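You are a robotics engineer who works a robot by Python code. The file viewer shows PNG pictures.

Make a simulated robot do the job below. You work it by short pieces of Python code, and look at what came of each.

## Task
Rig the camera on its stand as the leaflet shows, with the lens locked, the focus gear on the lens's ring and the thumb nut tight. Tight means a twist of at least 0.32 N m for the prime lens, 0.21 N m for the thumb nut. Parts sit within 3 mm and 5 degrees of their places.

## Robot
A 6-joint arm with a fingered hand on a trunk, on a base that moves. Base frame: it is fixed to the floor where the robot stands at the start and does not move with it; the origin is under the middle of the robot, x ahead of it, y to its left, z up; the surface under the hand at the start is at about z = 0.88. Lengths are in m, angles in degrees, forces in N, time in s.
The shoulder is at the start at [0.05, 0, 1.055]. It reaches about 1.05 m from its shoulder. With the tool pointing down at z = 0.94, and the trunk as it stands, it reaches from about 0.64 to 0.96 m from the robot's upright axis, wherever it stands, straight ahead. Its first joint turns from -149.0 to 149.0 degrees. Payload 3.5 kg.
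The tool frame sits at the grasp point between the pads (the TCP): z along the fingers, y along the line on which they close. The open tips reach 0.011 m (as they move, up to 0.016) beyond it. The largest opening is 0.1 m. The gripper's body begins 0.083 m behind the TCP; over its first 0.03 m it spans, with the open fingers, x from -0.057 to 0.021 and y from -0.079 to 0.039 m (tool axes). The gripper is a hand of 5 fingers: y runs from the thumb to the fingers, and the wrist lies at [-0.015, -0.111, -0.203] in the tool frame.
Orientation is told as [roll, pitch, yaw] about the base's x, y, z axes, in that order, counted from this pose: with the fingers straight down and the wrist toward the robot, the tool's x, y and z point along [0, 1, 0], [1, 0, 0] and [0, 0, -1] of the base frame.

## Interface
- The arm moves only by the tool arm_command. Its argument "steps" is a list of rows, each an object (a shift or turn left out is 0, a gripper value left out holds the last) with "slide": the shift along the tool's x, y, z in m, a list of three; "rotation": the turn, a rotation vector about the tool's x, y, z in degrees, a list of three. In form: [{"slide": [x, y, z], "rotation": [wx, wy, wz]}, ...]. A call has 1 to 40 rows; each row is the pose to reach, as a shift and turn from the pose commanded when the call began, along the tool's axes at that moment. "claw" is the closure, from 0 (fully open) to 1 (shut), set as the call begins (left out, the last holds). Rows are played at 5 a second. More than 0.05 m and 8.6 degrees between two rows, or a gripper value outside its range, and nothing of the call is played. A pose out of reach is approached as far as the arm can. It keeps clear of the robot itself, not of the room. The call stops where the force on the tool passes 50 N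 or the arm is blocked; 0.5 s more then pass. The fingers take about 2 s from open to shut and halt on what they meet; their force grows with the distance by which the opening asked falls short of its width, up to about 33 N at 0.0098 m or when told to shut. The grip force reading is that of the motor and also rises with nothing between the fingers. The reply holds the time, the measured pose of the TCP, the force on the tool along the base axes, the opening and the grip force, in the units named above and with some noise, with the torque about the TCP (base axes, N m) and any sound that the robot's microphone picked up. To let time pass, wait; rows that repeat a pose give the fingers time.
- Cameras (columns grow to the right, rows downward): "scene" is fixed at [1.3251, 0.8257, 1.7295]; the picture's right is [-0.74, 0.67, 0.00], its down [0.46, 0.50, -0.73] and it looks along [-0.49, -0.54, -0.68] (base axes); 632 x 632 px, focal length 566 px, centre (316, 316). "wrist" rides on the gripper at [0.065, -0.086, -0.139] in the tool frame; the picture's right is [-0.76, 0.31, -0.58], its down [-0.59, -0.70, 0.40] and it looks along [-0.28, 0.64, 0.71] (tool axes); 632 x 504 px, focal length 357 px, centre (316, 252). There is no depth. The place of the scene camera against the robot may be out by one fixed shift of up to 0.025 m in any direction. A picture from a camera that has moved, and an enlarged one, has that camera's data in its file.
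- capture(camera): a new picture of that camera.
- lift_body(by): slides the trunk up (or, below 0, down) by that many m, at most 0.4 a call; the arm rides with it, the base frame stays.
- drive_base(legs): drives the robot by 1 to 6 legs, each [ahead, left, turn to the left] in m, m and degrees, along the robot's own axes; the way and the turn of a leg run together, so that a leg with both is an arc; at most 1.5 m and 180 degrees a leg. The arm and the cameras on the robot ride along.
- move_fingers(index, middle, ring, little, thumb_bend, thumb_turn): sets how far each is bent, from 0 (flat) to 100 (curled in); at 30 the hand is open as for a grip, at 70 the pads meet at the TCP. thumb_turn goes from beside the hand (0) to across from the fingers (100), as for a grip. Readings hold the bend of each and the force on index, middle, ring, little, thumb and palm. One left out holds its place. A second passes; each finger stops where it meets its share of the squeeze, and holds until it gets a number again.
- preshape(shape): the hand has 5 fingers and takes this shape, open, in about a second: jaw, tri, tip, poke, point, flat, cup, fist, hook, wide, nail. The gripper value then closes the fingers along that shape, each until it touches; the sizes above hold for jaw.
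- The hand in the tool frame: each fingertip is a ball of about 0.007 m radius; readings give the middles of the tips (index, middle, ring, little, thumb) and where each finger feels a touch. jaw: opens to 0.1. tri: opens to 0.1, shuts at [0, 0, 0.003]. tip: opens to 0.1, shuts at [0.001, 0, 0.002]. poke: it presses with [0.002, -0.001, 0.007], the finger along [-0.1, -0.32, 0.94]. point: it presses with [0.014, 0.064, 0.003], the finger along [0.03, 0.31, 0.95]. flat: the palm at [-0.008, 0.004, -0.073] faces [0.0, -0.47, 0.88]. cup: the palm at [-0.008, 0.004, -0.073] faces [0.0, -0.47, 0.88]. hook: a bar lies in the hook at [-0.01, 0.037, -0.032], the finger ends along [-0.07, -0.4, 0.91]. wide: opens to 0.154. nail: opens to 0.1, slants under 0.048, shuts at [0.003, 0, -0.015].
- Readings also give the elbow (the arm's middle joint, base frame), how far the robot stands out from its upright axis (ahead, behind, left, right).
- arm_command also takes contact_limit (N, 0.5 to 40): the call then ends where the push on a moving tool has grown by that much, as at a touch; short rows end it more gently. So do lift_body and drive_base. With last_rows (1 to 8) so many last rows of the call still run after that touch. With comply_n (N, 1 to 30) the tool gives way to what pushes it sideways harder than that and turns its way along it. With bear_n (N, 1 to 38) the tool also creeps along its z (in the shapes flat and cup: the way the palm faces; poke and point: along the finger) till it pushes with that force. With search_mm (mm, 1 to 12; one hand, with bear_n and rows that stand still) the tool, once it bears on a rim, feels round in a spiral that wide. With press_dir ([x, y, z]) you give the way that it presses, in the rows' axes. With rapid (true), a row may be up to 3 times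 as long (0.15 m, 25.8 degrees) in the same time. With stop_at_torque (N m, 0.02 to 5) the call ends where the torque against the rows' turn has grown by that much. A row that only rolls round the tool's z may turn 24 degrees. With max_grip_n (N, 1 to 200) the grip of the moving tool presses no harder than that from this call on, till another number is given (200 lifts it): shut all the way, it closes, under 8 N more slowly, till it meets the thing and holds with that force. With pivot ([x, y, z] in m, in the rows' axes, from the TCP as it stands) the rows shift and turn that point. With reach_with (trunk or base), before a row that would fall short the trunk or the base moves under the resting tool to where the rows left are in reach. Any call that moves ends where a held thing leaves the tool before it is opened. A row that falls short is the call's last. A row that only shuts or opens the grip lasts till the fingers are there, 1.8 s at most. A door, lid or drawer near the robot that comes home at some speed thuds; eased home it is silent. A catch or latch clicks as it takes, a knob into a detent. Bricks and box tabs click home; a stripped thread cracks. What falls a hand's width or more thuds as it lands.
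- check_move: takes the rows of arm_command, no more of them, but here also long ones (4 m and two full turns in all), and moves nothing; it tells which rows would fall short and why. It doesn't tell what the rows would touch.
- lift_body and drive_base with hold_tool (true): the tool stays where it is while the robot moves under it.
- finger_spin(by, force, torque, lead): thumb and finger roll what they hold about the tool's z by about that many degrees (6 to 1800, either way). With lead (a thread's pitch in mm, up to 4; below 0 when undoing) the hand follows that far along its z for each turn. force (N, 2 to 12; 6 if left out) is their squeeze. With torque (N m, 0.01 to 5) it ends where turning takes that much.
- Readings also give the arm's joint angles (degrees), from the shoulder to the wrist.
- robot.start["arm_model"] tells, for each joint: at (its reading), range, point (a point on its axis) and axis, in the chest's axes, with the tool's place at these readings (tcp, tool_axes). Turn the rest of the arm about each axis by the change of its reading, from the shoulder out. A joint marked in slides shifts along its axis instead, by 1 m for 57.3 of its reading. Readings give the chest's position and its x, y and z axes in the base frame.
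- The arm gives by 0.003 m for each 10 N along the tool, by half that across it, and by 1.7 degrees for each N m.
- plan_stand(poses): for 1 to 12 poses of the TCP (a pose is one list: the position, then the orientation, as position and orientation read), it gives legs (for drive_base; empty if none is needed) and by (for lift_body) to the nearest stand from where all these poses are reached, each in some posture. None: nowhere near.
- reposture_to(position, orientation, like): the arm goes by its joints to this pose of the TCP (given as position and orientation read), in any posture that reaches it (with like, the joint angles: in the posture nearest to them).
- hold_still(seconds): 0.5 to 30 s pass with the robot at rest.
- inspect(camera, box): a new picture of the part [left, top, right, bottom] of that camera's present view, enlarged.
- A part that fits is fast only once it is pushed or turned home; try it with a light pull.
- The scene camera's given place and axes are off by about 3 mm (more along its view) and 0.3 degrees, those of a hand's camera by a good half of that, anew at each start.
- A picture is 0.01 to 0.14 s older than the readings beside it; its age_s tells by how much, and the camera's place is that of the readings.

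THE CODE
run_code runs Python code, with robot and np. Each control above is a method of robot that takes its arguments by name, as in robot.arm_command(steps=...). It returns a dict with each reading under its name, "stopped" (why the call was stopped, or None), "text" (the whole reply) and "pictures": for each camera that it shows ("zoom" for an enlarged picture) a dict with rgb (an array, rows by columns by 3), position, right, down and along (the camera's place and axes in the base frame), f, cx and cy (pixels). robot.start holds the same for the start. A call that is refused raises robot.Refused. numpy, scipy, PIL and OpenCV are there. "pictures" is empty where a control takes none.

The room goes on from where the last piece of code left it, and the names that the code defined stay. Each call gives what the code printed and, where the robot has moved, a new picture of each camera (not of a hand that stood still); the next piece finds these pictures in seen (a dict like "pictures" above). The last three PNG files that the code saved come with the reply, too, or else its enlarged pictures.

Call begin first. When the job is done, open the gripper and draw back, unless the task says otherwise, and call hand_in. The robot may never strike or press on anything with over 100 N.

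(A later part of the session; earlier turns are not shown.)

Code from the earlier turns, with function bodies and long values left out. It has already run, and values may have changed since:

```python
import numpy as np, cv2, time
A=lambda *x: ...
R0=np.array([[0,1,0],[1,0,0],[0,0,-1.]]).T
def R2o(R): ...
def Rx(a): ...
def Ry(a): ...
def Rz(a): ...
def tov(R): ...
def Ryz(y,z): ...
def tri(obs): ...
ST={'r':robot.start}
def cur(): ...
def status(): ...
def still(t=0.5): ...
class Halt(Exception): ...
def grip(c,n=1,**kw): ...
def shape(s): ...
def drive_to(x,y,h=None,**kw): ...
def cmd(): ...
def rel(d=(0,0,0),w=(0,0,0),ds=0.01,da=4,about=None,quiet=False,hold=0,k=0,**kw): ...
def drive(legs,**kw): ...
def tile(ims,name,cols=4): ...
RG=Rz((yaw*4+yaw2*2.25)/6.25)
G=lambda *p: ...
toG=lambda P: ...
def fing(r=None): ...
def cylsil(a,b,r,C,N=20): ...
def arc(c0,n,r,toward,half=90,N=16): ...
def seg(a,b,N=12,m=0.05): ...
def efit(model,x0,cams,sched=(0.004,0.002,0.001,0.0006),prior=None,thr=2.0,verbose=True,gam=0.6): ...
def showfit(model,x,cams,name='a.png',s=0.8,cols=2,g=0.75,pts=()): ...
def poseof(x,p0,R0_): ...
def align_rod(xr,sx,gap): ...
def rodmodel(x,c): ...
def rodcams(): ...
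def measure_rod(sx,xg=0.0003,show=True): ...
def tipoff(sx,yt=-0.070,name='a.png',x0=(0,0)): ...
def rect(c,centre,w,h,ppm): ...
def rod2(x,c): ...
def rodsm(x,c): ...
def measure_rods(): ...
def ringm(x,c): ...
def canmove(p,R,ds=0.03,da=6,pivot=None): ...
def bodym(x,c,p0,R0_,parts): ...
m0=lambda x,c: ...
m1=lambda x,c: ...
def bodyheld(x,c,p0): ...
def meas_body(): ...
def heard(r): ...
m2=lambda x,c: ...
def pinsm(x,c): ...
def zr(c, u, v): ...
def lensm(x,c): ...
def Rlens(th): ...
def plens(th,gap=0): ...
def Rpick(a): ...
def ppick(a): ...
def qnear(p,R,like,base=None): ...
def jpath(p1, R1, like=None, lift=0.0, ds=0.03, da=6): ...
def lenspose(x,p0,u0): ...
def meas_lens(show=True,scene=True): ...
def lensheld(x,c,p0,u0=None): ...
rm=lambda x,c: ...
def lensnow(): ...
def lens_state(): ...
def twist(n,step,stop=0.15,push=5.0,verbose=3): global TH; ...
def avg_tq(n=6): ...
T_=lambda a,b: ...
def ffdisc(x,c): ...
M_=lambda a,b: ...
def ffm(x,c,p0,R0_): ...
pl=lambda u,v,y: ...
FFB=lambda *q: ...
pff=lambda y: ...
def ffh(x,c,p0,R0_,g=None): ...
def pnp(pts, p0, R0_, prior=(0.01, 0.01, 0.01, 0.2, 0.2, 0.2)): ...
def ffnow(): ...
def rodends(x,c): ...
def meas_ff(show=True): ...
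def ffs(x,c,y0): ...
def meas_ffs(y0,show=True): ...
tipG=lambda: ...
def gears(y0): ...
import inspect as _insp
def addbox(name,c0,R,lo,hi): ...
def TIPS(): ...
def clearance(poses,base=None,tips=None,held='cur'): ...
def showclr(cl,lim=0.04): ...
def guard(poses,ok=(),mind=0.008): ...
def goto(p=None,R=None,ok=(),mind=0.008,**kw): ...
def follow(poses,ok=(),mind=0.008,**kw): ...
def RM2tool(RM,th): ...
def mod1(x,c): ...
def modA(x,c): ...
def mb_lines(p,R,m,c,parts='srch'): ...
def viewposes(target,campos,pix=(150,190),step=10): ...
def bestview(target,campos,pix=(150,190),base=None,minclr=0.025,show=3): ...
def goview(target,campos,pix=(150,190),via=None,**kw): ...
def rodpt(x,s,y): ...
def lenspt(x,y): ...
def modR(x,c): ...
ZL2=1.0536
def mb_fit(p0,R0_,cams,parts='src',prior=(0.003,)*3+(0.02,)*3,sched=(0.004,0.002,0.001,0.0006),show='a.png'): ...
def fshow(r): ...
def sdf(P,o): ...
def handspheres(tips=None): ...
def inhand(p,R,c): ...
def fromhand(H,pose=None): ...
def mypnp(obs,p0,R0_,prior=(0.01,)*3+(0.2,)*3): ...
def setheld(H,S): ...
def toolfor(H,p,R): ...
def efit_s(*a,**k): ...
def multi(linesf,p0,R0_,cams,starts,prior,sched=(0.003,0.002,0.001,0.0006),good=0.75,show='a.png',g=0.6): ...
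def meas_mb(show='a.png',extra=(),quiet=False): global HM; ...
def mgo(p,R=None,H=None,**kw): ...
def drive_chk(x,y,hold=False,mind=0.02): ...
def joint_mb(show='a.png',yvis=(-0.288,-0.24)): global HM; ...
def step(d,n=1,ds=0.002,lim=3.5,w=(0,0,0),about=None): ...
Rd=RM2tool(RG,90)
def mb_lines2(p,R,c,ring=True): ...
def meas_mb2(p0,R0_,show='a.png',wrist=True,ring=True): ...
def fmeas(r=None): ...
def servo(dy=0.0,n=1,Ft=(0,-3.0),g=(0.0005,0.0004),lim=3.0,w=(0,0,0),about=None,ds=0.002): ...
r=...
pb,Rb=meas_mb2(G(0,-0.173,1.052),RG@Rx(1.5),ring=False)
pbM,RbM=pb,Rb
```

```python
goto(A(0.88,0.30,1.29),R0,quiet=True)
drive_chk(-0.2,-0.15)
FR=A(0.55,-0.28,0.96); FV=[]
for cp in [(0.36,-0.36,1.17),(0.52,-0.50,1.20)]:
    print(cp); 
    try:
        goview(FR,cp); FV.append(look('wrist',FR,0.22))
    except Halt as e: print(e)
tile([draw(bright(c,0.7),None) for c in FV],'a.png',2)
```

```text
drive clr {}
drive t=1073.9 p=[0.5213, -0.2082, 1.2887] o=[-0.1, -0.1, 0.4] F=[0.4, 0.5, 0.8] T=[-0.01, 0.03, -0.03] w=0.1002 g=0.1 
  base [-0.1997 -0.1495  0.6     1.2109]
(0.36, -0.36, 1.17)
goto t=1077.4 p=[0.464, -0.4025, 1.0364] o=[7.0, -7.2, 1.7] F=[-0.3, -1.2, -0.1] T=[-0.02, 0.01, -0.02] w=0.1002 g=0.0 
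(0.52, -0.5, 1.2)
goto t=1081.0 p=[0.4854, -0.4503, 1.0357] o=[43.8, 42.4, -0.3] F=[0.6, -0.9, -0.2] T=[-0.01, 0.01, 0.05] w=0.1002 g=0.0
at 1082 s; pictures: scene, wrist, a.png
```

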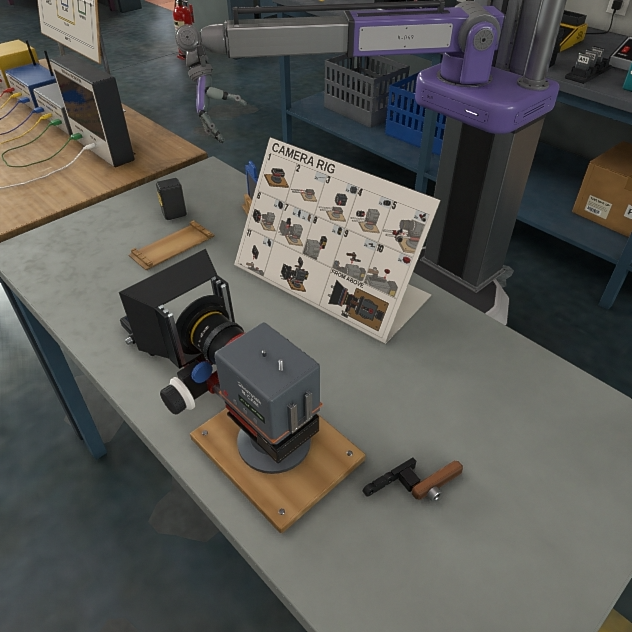

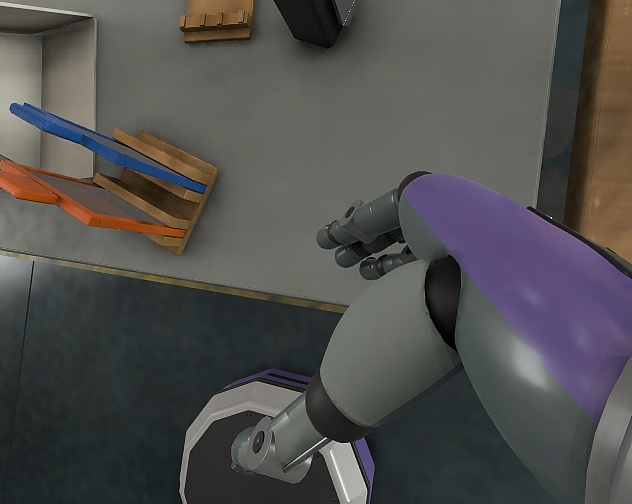

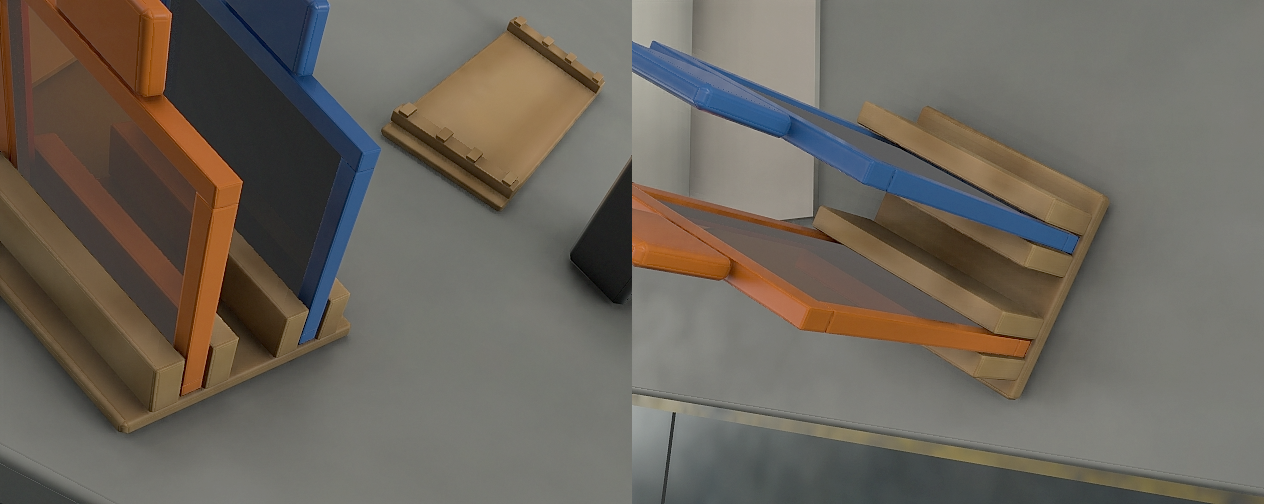

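```python
v0,v1=FV
print('or corner',tri([(v0,230,184),(v1,176,316)]))
print('bl corner',tri([(v0,370,149),(v1,238,172)]))
print('or bottom',tri([(v0,192,393),(v1,397,348)]))
print('bl bottom',tri([(v0,307,343),(v1,443,243)]))
print('rack',tri([(v0,125,432),(v1,382,399)]),tri([(v0,349,333),(v1,477,201)]))
print('or tab base',tri([(v0,153,96),(v1,97,266)]),'bl tab base',tri([(v0,304,76),(v1,157,126)]),'bl tab top',tri([(v0,318,3),(v1,70,96)]))
```

```text
or corner (array([ 0.5209, -0.2636,  0.9967]), [0.29, 0.29])
bl corner (array([ 0.5676, -0.2795,  0.997 ]), [0.6, 0.6])
or bottom (array([ 0.5202, -0.2644,  0.8882]), [0.1, 0.1])
bl bottom (array([ 0.5676, -0.2804,  0.8884]), [0.62, 0.62])
rack (array([ 0.4966, -0.2574,  0.8836]), [0.32, 0.32]) (array([ 0.5887, -0.289 ,  0.8818]), [0.01, 0.01])
or tab base (array([ 0.5327, -0.2302,  0.9978]), [0.28, 0.28]) bl tab base (array([ 0.5793, -0.2466,  0.9979]), [0.09, 0.09]) bl tab top (array([ 0.5788, -0.2458,  1.025 ]), [0.32, 0.32])
at 1082 s; pictures: none, as the robot has not moved
```

```python
addbox('rack',(0.562,-0.221,0.88),Rz(-19.4),(-0.05,-0.06,0),(0.05,0.06,0.15))
FR=A(0.562,-0.221,0.965)
goto(cmd()[0]+A(0,0,0.08),quiet=True)
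for cp in [(0.36,-0.40,1.25),(0.62,-0.50,1.24)]:
    try:
        goview(FR,cp); FV.append(look('wrist',FR,0.22))
    except Halt as e: print(e)
FV.append(look('scene',FR,0.2))
tile([draw(bright(c,0.7),None) for c in FV[2:]],'a.png',2)
```

```text
goto t=1084.7 p=[0.3884, -0.3718, 1.0794] o=[38.9, 25.3, -25.1] F=[-0.1, 0.1, -0.6] T=[-0.04, 0.0, 0.01] w=0.1002 g=0.1 
  no view
no view
at 1085 s; pictures: scene, wrist, a.png
```

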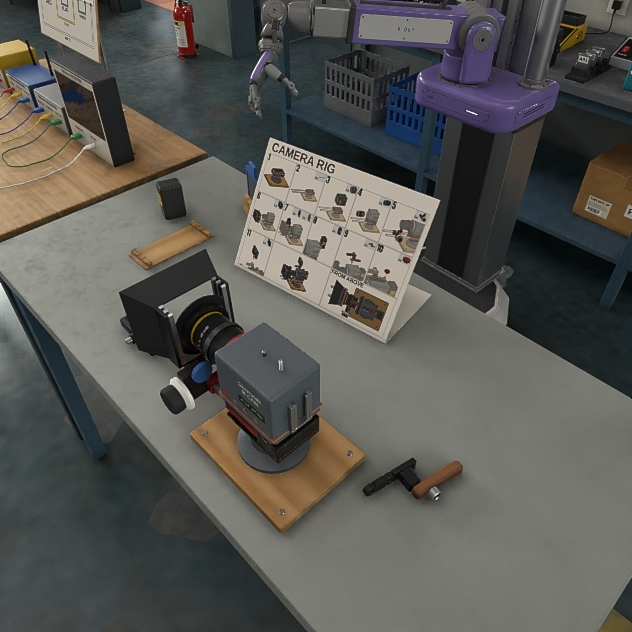

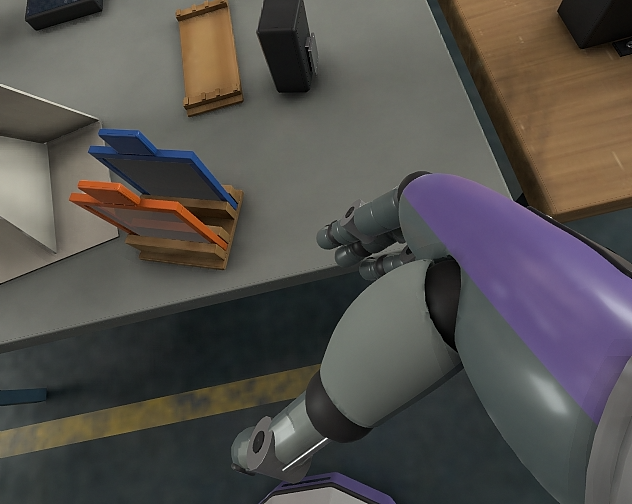

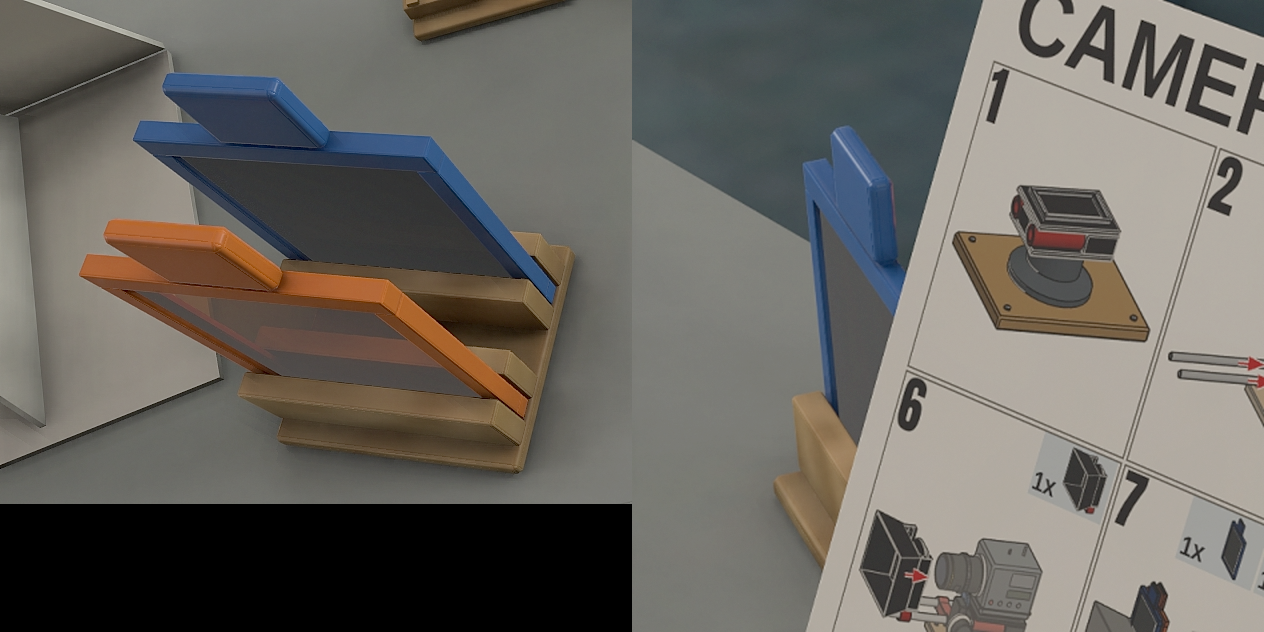

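```python
src='''
def boxsel(p,R,lo,hi,C,crease=False,minang=6):
    q=(C-p)@R; lo=A(lo); hi=A(hi); out=[]
    vis=lambda ax,s:(q[ax]-(hi if s else lo)[ax])*(1 if s else -1)
    for ax in range(3):
        a,b=[i for i in range(3) if i!=ax]
        for sa in(0,1):
            for sb in(0,1):
                va,vb=vis(a,sa)>0,vis(b,sb)>0
                if (va!=vb) or (crease and va and vb): out.append((ax,a,sa,b,sb))
    return out
def boxlines(p,R,lo,hi,sel,dens=0.006,ch=0.0,rng=None,N=None):
    L=[]; lo=A(lo); hi=A(hi)
    for ax,a,sa,b,sb in sel:
        P0=np.zeros(3); P0[a]=(hi[a]-ch if sa else lo[a]+ch); P0[b]=(hi[b]-ch if sb else lo[b]+ch); P1=P0.copy()
        l,h=lo[ax],hi[ax]
        if rng and ax in rng: l,h=rng[ax]
        P0[ax]=l; P1[ax]=h; L.append(p+seg(P0,P1,N[ax],0.1)@R.T)
    return L
'''
open('lib12.py','w').write(src); exec(src)
FP=dict(a=0.0535,b=0.0036,H=0.109,c=0.0195,Ht=0.139,bt=0.0036)
def fil_lines(p,R,m,c,p0,R0_,zlo=0.045,bottom=False,tab=True):
    lo,hi=(-m['a'],-m['b'],0),(m['a'],m['b'],m['H'])
    sel=boxsel(p0,R0_,(-0.0535,-0.0036,0),(0.0535,0.0036,0.109),c['position'])
    L=boxlines(p,R,lo,hi,[s for s in sel if s[0]==2],rng={2:(zlo,m['H'])},N=(0,0,12))
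    top=[s for s in sel if s[0]==0 and s[4]==1]
    for r in((-m['a'],-0.024),(0.024,m['a'])): L+=boxlines(p,R,lo,hi,top,rng={0:r},N=(5,0,0))
    L+=boxlines(p,R,lo,hi,[s for s in sel if s[0]==1 and s[4]==1],N=(0,3,0))
    if bottom: L+=boxlines(p,R,lo,hi,[s for s in sel if s[0] in(0,1) and s[4]==0],N=(16,3,0))
    if tab:
        lo,hi=(-m['c'],-m['bt'],m['H']),(m['c'],m['bt'],m['Ht'])
        sel=boxsel(p0,R0_,(-0.0195,-0.0036,0.109),(0.0195,0.0036,0.139),c['position'])
        L+=boxlines(p,R,lo,hi,[s for s in sel if s[0]==2 or s[4]==1],ch=0.0004,N=(7,3,6))
    return L
RF0=Rz(70.6); pF0={'o':A(0.5387,-0.2131,0.8883),'b':A(0.5854,-0.229,0.8883)}
for i,c in enumerate(FV): c['id']=i
ks=['a','b','c','Ht','bt']
def modF(x,c):
    m=dict(FP)
    for k,d in zip(ks,x[18:]): m[k]+=d
    off=np.zeros(3) if c['id']==2 else x[12+3*c['id']:15+3*c['id']]; L=[]
    for j,k in enumerate('ob'):
        p,R=poseof(x[6*j:6*j+6],pF0[k],RF0); L+=fil_lines(p+off,R,m,c,pF0[k],RF0)
    return L
x=efit(modF,np.zeros(23),FV[:3],sched=(0.003,0.002,0.001,0.0006),prior=([0.003]*3+[0.02,0.02,0.03])*2+[0.001]*6+[0.001,0.0005,0.001,0.002,0.0005])
print((x[:3]*1000).round(1),np.degrees(x[3:6]).round(1),(x[6:9]*1000).round(1),np.degrees(x[9:12]).round(1),(x[12:18]*1000).round(1),{k:round((FP[k]+d)*1000,2) for k,d in zip(ks,x[18:])})
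showfit(modF,x,FV[:3],'a.png',s=1,g=0.7); xF=x
```

```text
efit: 251/354 pts, inliers 232, median 0.06 mm
[-1.8  0.4  0.5] [-0.2  0.3  0.5] [-1.2  0.2  0.1] [-0.3  0.5  0.3] [ 0.3 -0.5 -0.3 -0.1  0.5 -1. ] {'a': np.float64(54.23), 'b': np.float64(3.75), 'c': np.float64(19.56), 'Ht': np.float64(137.25), 'bt': np.float64(3.67)}
at 1085 s; pictures: a.png
```

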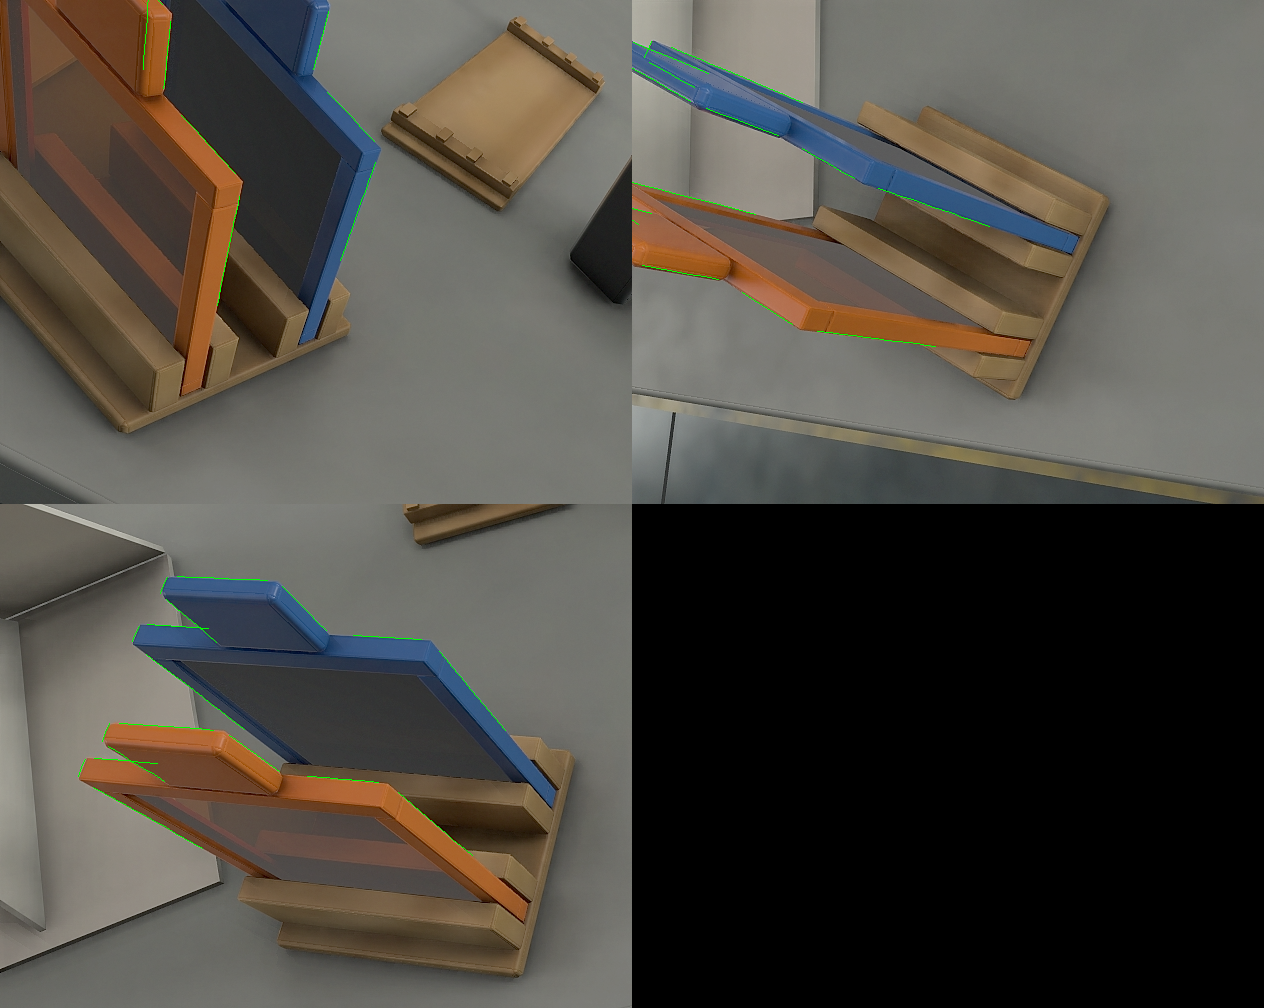

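```python
for k,d in zip(ks,xF[18:]): FP[k]+=d
FP.update(a=0.054,b=0.00375,bt=0.0037)
PF={k:poseof(xF[6*j:6*j+6],pF0[k],RF0) for j,k in enumerate('ob')}
goto(A(0.40,-0.33,1.22),quiet=True)
goto(A(0.52,-0.17,1.32),Ry(-20)@R0)
drive_chk(-0.1,0.55); drive_chk(-0.05,1.30)
drive([[0,0,-90]])
drive_to(0.9,1.30); drive_to(1.72,1.30)
drive([[0,0,-90]])
drive_chk(1.72,0.4); drive_chk(1.66,-0.28); drive_to(1.66,-0.28,180)
```

```text
goto t=1090.7 p=[0.5203, -0.1684, 1.3202] o=[0.0, -20.0, 0.0] F=[0.4, 0.3, 0.2] T=[-0.01, 0.0, 0.0] w=0.1002 g=0.1 
  drive clr {}
drive t=1094.6 p=[0.6228, 0.5251, 1.3202] o=[-0.1, -19.7, -0.3] F=[-0.5, 1.0, 0.1] T=[0.0, -0.01, 0.02] w=0.1002 g=0.1 
  base [-0.0936  0.5459  0.3     1.2106]
  drive clr {}
drive t=1099.0 p=[0.6682, 1.2701, 1.3196] o=[-0.2, -19.9, -0.5] F=[0.2, 0.6, 0.0] T=[0.02, -0.01, 0.01] w=0.1002 g=0.0 
  base [-0.0498  1.3008  0.3     1.2103]
drive t=1103.1 p=[-0.0776, 0.5778, 1.3201] o=[0.0, -19.9, -90.7] F=[0.2, -0.2, 0.7] T=[-0.01, 0.01, 0.0] w=0.1002 g=0.0 
  base [ -0.0496   1.2981 -90.       1.2107]
drive t=1108.0 p=[0.8592, 0.579, 1.3202] o=[0.0, -19.9, -90.8] F=[-0.6, -0.6, 0.1] T=[0.01, -0.01, 0.02] w=0.1002 g=0.1 
  base [  0.8887   1.294  -89.8      1.211 ]
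drive t=1112.7 p=[1.6874, 0.5798, 1.3192] o=[-0.1, -19.9, -90.7] F=[-0.7, 0.6, 0.1] T=[-0.01, -0.02, 0.04] w=0.1002 g=0.0 
  base [  1.7152   1.2956 -90.2      1.2108]
drive t=1116.7 p=[0.9971, 1.3107, 1.3196] o=[0.0, -19.8, -179.5] F=[0.7, -0.2, -0.5] T=[-0.02, 0.03, 0.0] w=0.1002 g=0.2 
  base [   1.7116    1.2988 -178.6       1.2107]
  drive clr {}
drive t=1121.7 p=[1.0072, 0.3997, 1.32] o=[0.0, -19.8, -178.7] F=[0.0, 1.4, 0.1] T=[-0.04, 0.01, 0.02] w=0.1002 g=0.1 
  base [   1.7253    0.3982 -178.3       1.2108]
  drive clr {}
drive t=1125.5 p=[0.9423, -0.279, 1.3195] o=[0.0, -19.8, -178.8] F=[-0.1, -0.2, 0.4] T=[-0.02, 0.01, -0.02] w=0.1002 g=0.0 
  base [   1.6637   -0.2849 -178.1       1.2105]
drive t=1126.6 p=[0.9402, -0.2533, 1.3197] o=[0.0, -19.8, 179.4] F=[-0.5, -0.3, 0.5] T=[0.01, -0.01, 0.02] w=0.1002 g=0.0 
  base [  1.6599  -0.2802 180.4      1.2101]
at 1127 s; pictures: scene, wrist
```

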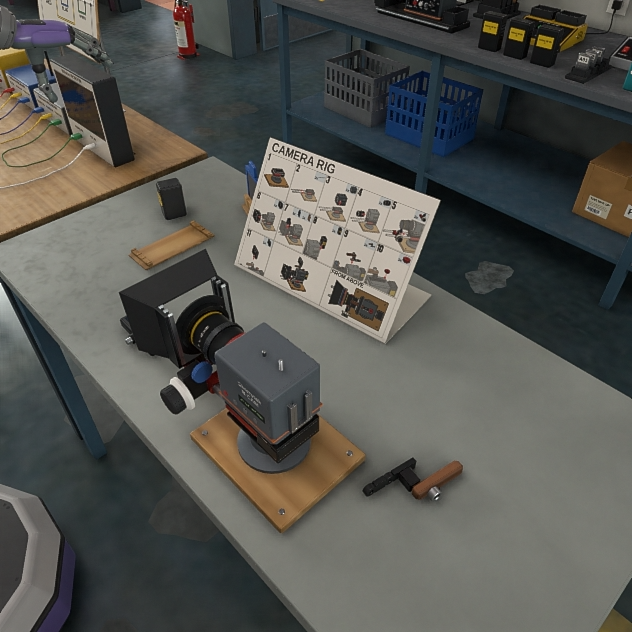

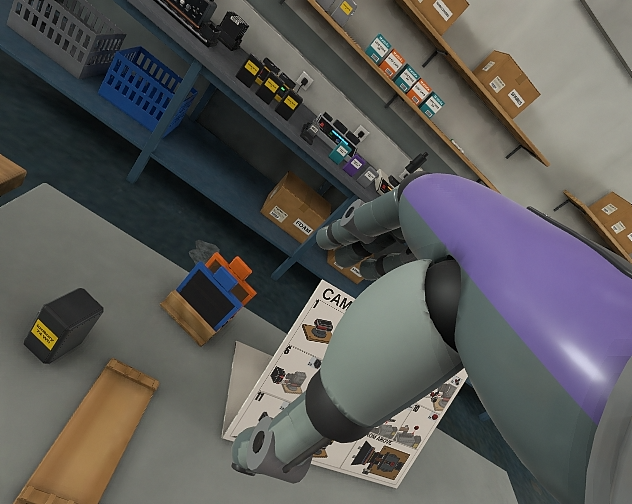

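```python
shape('tri'); r=grip(0.68,n=2,max_grip_n=20); fshow(r)
drive_chk(1.45,-0.28)
def filgrip(PFk,depth): 
    p,R=PFk; n=R[:,1] if R[0,1]<0 else -R[:,1]
    return p+R[:,2]*(FP['Ht']-depth),Ryz(n,-A(0,0,1))
pg,Rg=filgrip(PF['b'],0.011); print(pg,R2o(Rg),showclr(clearance([(pg,Rg)]),0.06))
goto(pg+A(0.03,-0.01,0.14),Rg); goto(pg+A(0,0,0.05),Rg); still(0.5)
def meas_fil(p0,R0_,cams,show='a.png',prior=(0.003,)*3+(0.02,0.02,0.03),starts=None,**kw):
    st=starts or [((0,0,0),(0,0,0),(0,0,0.12))]
    return multi(lambda p,R,c:fil_lines(p,R,FP,c,p0,R0_,**kw),p0,R0_,cams,st,prior,show=show,g=0.7,good=0.65)
cw=look('wrist',PF['b'][0]+A(0,0,0.09),0.16)
pf,Rf=meas_fil(*PF['b'],[cw],prior=(0.003,0.003,0.001,0.01,0.005,0.02)); print((pf-PF['b'][0])*1000,tov(Rf@PF['b'][1].T))
```

```text
grip t=1129.6 p=[0.9404, -0.2534, 1.3197] o=[0.0, -19.8, 179.4] F=[0.23, -0.06, -0.04] T=[-0.01, -0.02, 0.03] w=0.0324 g=0.2 
  ff [0.0, 0.1, 0.0, 0.0, 0.0, 0.0]
  tips [[0.0095, 0.0232, 0.0039], [-0.0086, 0.0232, 0.0034], [-0.0245, -0.017, -0.0408], [-0.0332, -0.0162, -0.0483], [-0.0003, -0.0235, 0.0024]] bend [58.0, 57.0, 94.0, 95.0, 58.0, 100.0] ff [0.0, 0.1, 0.0, 0.0, 0.0, 0.0] tri
  drive clr {}
drive t=1131.4 p=[0.7273, -0.2505, 1.3197] o=[0.0, -19.9, 179.4] F=[0.5, -0.4, -0.2] T=[0.01, 0.02, 0.01] w=0.0324 g=0.1 
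  base [  1.4444  -0.2815 180.       1.2112]
[ 0.5853 -0.2281  1.0146] [  0.       0.     160.9347] {'rack': (-27, 'finger0'), 'leaflet': (59, 'palm')}
goto t=1133.7 p=[0.6146, -0.2394, 1.1547] o=[0.1, 0.0, 161.1] F=[0.9, 0.7, 0.2] T=[0.02, 0.03, 0.0] w=0.0324 g=0.0 
goto t=1135.4 p=[0.5856, -0.2277, 1.0638] o=[0.1, 0.1, 161.1] F=[0.7, 0.6, -0.1] T=[0.0, 0.0, -0.03] w=0.0324 g=0.1 
  fit inliers 32/59
[-1.132   0.8791  2.0782] [ 1.7319 -0.0209  0.1422]
at 1136 s; pictures: scene, wrist, a.png
```

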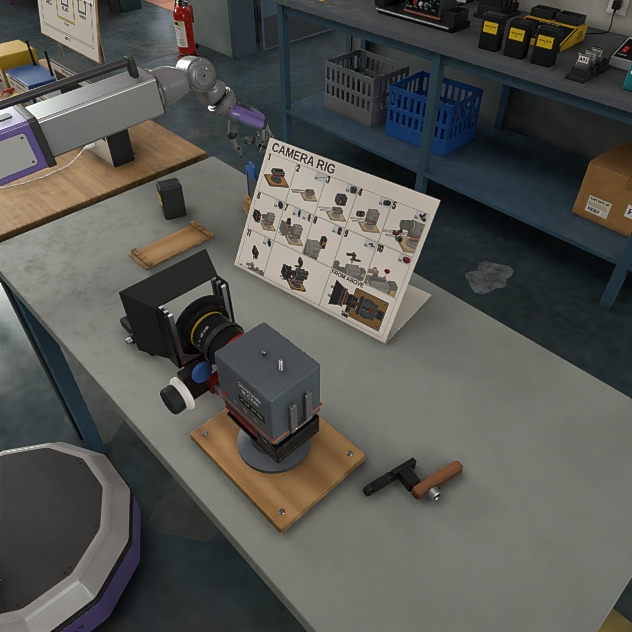

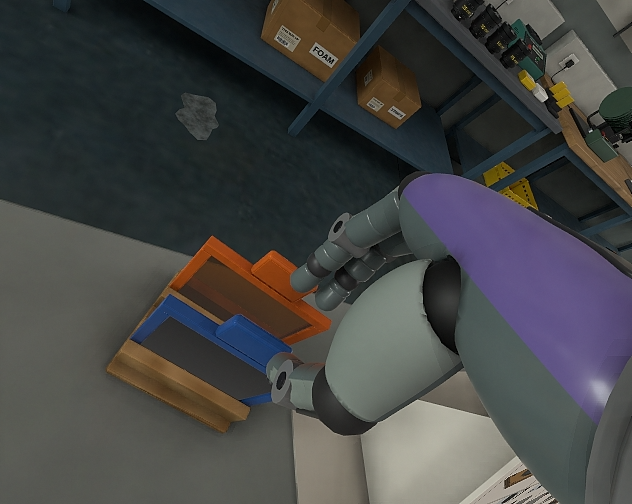

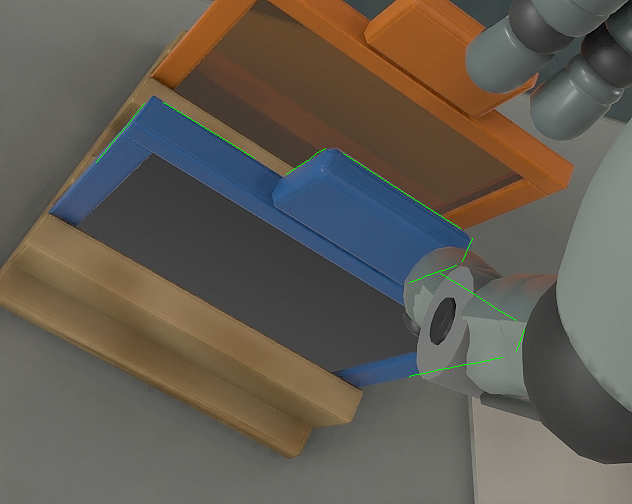

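```python
pg2=pg+A(-0.0008,-0.0008,0.0005)
r=goto(pg2,Rg,ok=('rack',),contact_limit=2.5,ds=0.008)
if not r['stopped']:
    r=grip(1,n=6,max_grip_n=4); fshow(r)
    r=grip(1,n=4,max_grip_n=12); fshow(r)
    r=rel((0,0,0.012),ds=0.003,hold=4); 
    r=rel((0,0,0.04),ds=0.005,hold=4,contact_limit=3); fshow(r)
cw=look('wrist',pg+A(0,0,-0.01),0.2,'a.png',1.4)
```

```text
goto t=1138.5 p=[0.5855, -0.2292, 1.0146] o=[0.1, 0.0, 161.1] F=[0.4, 1.2, 1.1] T=[0.03, 0.01, 0.01] w=0.0324 g=0.0 
grip t=1141.3 p=[0.5854, -0.2292, 1.0147] o=[0.1, 0.0, 161.1] F=[0.08, 0.03, 0.05] T=[0.06, 0.0, 0.0] w=0.0088 g=3.6 touch: [[0.0096, 0.0014, 0.0017], [-0.0083, 0.0018, 0.0045], -, -, [0.0002, -0.0063, 0.003]]
  ff [1.6, 1.6, 0.0, 0.1, 3.2, 0.0]
  tips [[0.0088, 0.0083, 0.0021], [-0.0073, 0.0089, 0.0038], [-0.023, -0.0183, -0.0495], [-0.0321, -0.0169, -0.0562], [0.0002, -0.012, 0.0025]] bend [70.0, 69.0, 98.0, 100.0, 67.0, 100.0] ff [1.6, 1.6, 0.0, 0.1, 3.2, 0.0] tri
grip t=1142.2 p=[0.5853, -0.2293, 1.0144] o=[0.1, 0.0, 161.1] F=[-0.05, 0.31, -0.02] T=[0.02, 0.0, -0.02] w=0.0065 g=12.3 touch: [[0.0092, 0.0032, 0.002], [-0.0089, 0.0027, 0.0034], -, -, [0.0001, -0.0039, 0.0014]]
  ff [5.2, 4.3, 0.0, 0.0, 9.5, 0.0]
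  tips [[0.0087, 0.0071, 0.0023], [-0.0083, 0.0081, 0.0032], [-0.022, -0.0194, -0.0539], [-0.0318, -0.0164, -0.0617], [-0.0002, -0.0109, 0.0016]] bend [70.0, 70.0, 100.0, 100.0, 67.0, 100.0] ff [5.2, 4.3, 0.0, 0.0, 9.5, 0.0] tri
rel t=1143.9 p=[0.5832, -0.2293, 1.0286] o=[0.1, 0.0, 161.1] F=[0.07, -0.04, -1.15] T=[-0.03, 0.0, 0.04] w=0.0064 g=12.1 touch: [[0.0088, 0.003, 0.0015], [-0.0083, 0.0022, 0.0029], -, -, [-0.0001, -0.0049, 0.0019]]
rel t=1146.5 p=[0.5849, -0.2298, 1.0667] o=[0.1, 0.0, 161.1] F=[-0.15, 0.18, -1.47] T=[0.02, 0.02, 0.01] w=0.0064 g=11.5 touch: [[0.0093, 0.0027, 0.0017], [-0.0088, 0.0029, 0.0028], -, -, [0.0005, -0.0044, 0.0025]]
  tips [[0.0087, 0.0071, 0.0023], [-0.0083, 0.0081, 0.0032], [-0.022, -0.0194, -0.0539], [-0.0318, -0.0164, -0.0617], [-0.0002, -0.0109, 0.0016]] bend [70.0, 70.0, 100.0, 100.0, 67.0, 100.0] ff [5.1, 4.4, 0.0, 0.0, 9.4, 0.0] tri
at 1147 s; pictures: scene, wrist, a.png
```

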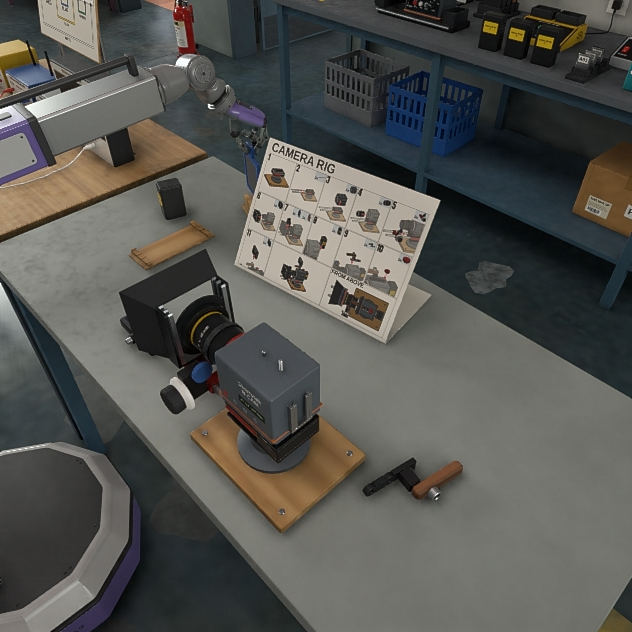

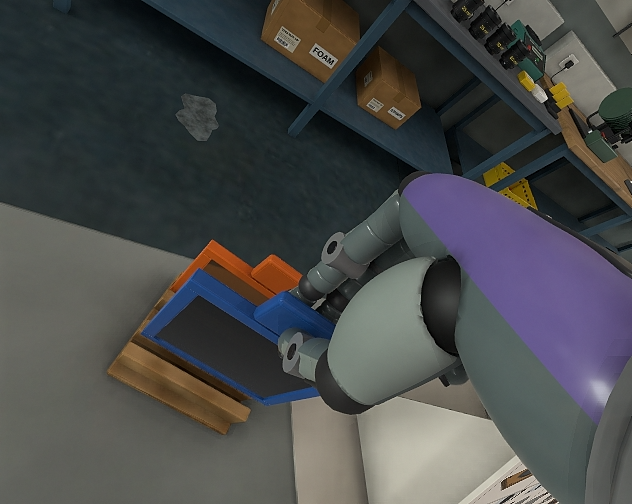

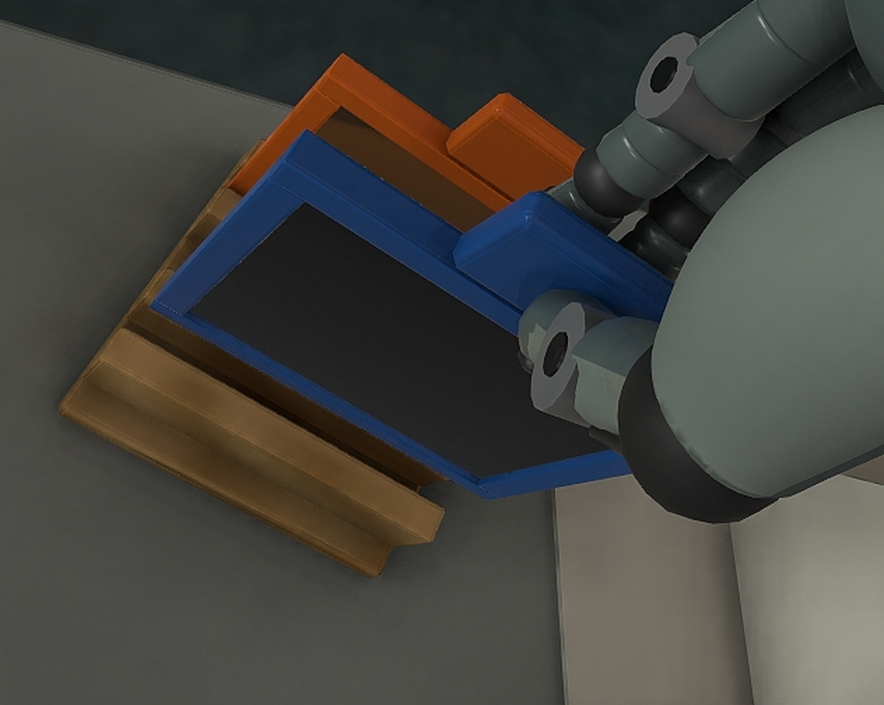

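```python
HF=(PF['b'][1].T@np.zeros(3),None)
Rt=Rg; HF=(Rg.T@(PF['b'][0]-pg)+A(0,-0.0015,0),Rg.T@PF['b'][1])
FS=np.array([(x,0,z,0.004) for x in np.linspace(-0.052,0.052,5) for z in np.linspace(0.002,0.107,5)])
def meas_filh(show='a.png',scene=False):
    global HF
    p0,R0_=fromhand(HF); cams=[look('wrist',p0+R0_@A(0,0,0.07),0.17)]
    st=[((0,0,0),(a,b,0),(0,0,0.125)) for a,b in[(0,0),(2,0),(-2,0),(0,2),(0,-2),(4,0),(-4,0)]]
    p,R=meas_fil(p0,R0_,cams,show,prior=(0.002,0.001,0.002,0.04,0.04,0.02),starts=st,zlo=0.0,bottom=True)
    HF=inhand(p,R,cams[0]); setheld(HF,FS); print('  in hand',(HF[0]*1000).round(1),tov(HF[1]@(R0.T@Rz(-90)).T).round(2),'TCP in F',(-HF[1].T@HF[0]*1000).round(1)); return p,R
rel((0.02,-0.02,0.10),ds=0.015,quiet=True)
p,R=meas_filh()
goto(A(0.72,-0.27,1.28),Rz(170)@R0,ds=0.02)
drive_chk(1.72,-0.28); drive_chk(1.72,0.0)
print(showclr(clearance([cur()]),0.08))
```

```text
fit inliers 56/78
  in hand [ -0.8  -2.  128.1] [ 0.16 -0.48 -0.92] TCP in F [  0.3   1.7 128.1]
goto t=1152.3 p=[0.718, -0.2701, 1.2807] o=[0.0, 0.0, 169.8] F=[-0.3, -0.3, -1.2] T=[0.03, 0.01, -0.02] w=0.0064 g=12.0 touch: [[0.0095, 0.003, 0.0019], [-0.0086, 0.0031, 0.0031], -, -, [-0.0003, -0.0047, 0.0024]]
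  drive clr {}
drive t=1154.5 p=[0.9968, -0.2713, 1.2809] o=[0.0, 0.0, 169.8] F=[-0.6, 0.5, -0.7] T=[-0.01, -0.05, 0.0] w=0.0064 g=12.2 touch: [[0.0089, 0.0031, 0.0023], [-0.0089, 0.003, 0.0031], -, -, [-0.0004, -0.0048, 0.0021]]
  base [   1.7233   -0.2784 -180.1       1.2105]
  drive clr {'mb': (50, 'held')}
drive t=1156.8 p=[0.9936, 0.0082, 1.2805] o=[0.0, 0.0, 169.7] F=[0.3, -0.2, -1.3] T=[0.01, 0.02, 0.01] w=0.0063 g=11.7 touch: [[0.0091, 0.0029, 0.0021], [-0.0097, 0.0029, 0.0023], -, -, [0.0003, -0.0056, 0.001]]
  base [  1.7178  -0.0013 180.1      1.2103]
{'mb': (49, 'held')}
at 1157 s; pictures: scene, wrist, a.png
```

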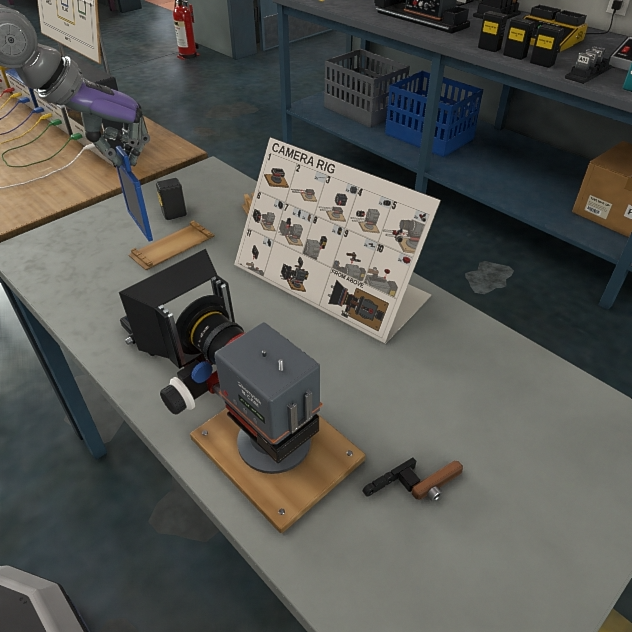

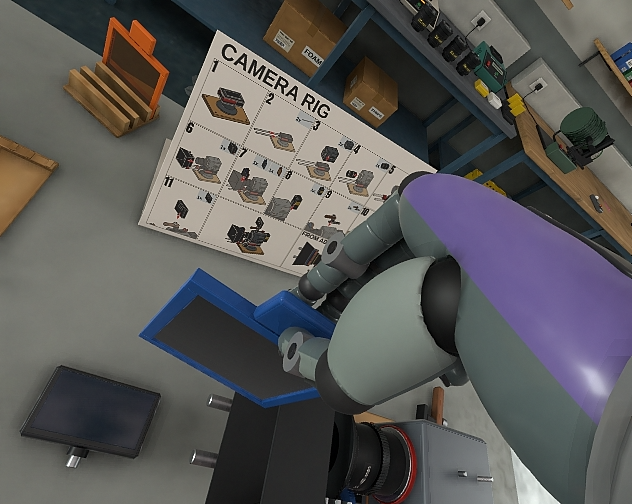

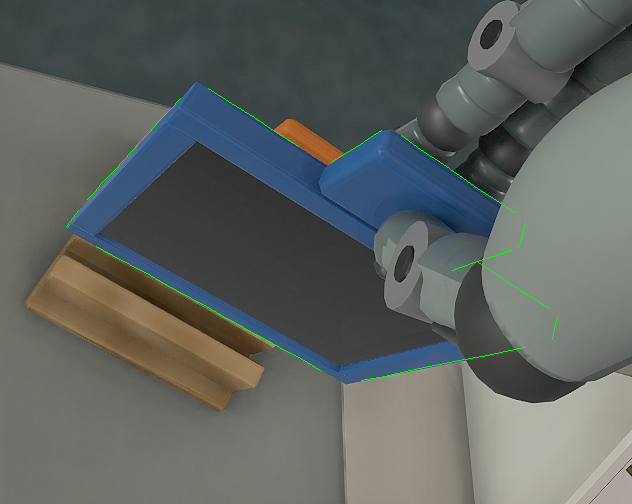

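```python
pt,Rt=toolfor(HF,pbM+RbM@A(0,-0.0228,0.078),RbM)
goto(pt+A(0,0,0.03),Rt,ds=0.02,quiet=True); goto(pt,Rt,ds=0.01); still(0.5); status()
cs1=look('scene',pbM+RbM@A(0.05,-0.016,0.06),0.06); cs2=look('scene',pbM+RbM@A(-0.05,-0.016,0.06),0.06)
cw1=look('wrist',pbM+RbM@A(0.05,-0.016,0.06),0.07); cw2=look('wrist',pbM+RbM@A(-0.05,-0.016,0.06),0.07)
def fins(p,R):
    L=[]
    for s in(1,-1):
        for y0 in(0,-0.0136,-0.0272): L+=boxl(p,R,(min(s*0.047,s*0.0544),y0-0.0048,0.04),(max(s*0.047,s*0.0544),y0,0.058))
    return L
tile([draw(bright(c,0.5),None,fins(pbM,RbM)) for c in(cs1,cs2,cw1,cw2)],'a.png',2)
tile([draw(bright(c,0.5),None) for c in(cs1,cs2,cw1,cw2)],'b.png',2)
```

```text
goto t=1162.0 p=[1.0087, 0.1635, 1.2564] o=[0.6, -2.6, 90.2] F=[0.5, 0.2, -1.4] T=[0.03, 0.02, 0.01] w=0.0061 g=11.7 touch: [[0.0092, 0.003, 0.0024], [-0.0098, 0.0031, 0.0031], -, -, [0.0003, -0.0046, 0.0016]]
q [3.9, 110.8, 0.0, 12.0, -40.5, -103.0, 73.8] base [  1.7178  -0.0015 180.1      1.2103] ff [5.2, 5.1, 0.1, 0.0, 10.4, 0.0] bend [70.0, 70.0, 100.0, 100.0, 67.0, 100.0] tri
at 1163 s; pictures: scene, wrist, a.png, b.png
```

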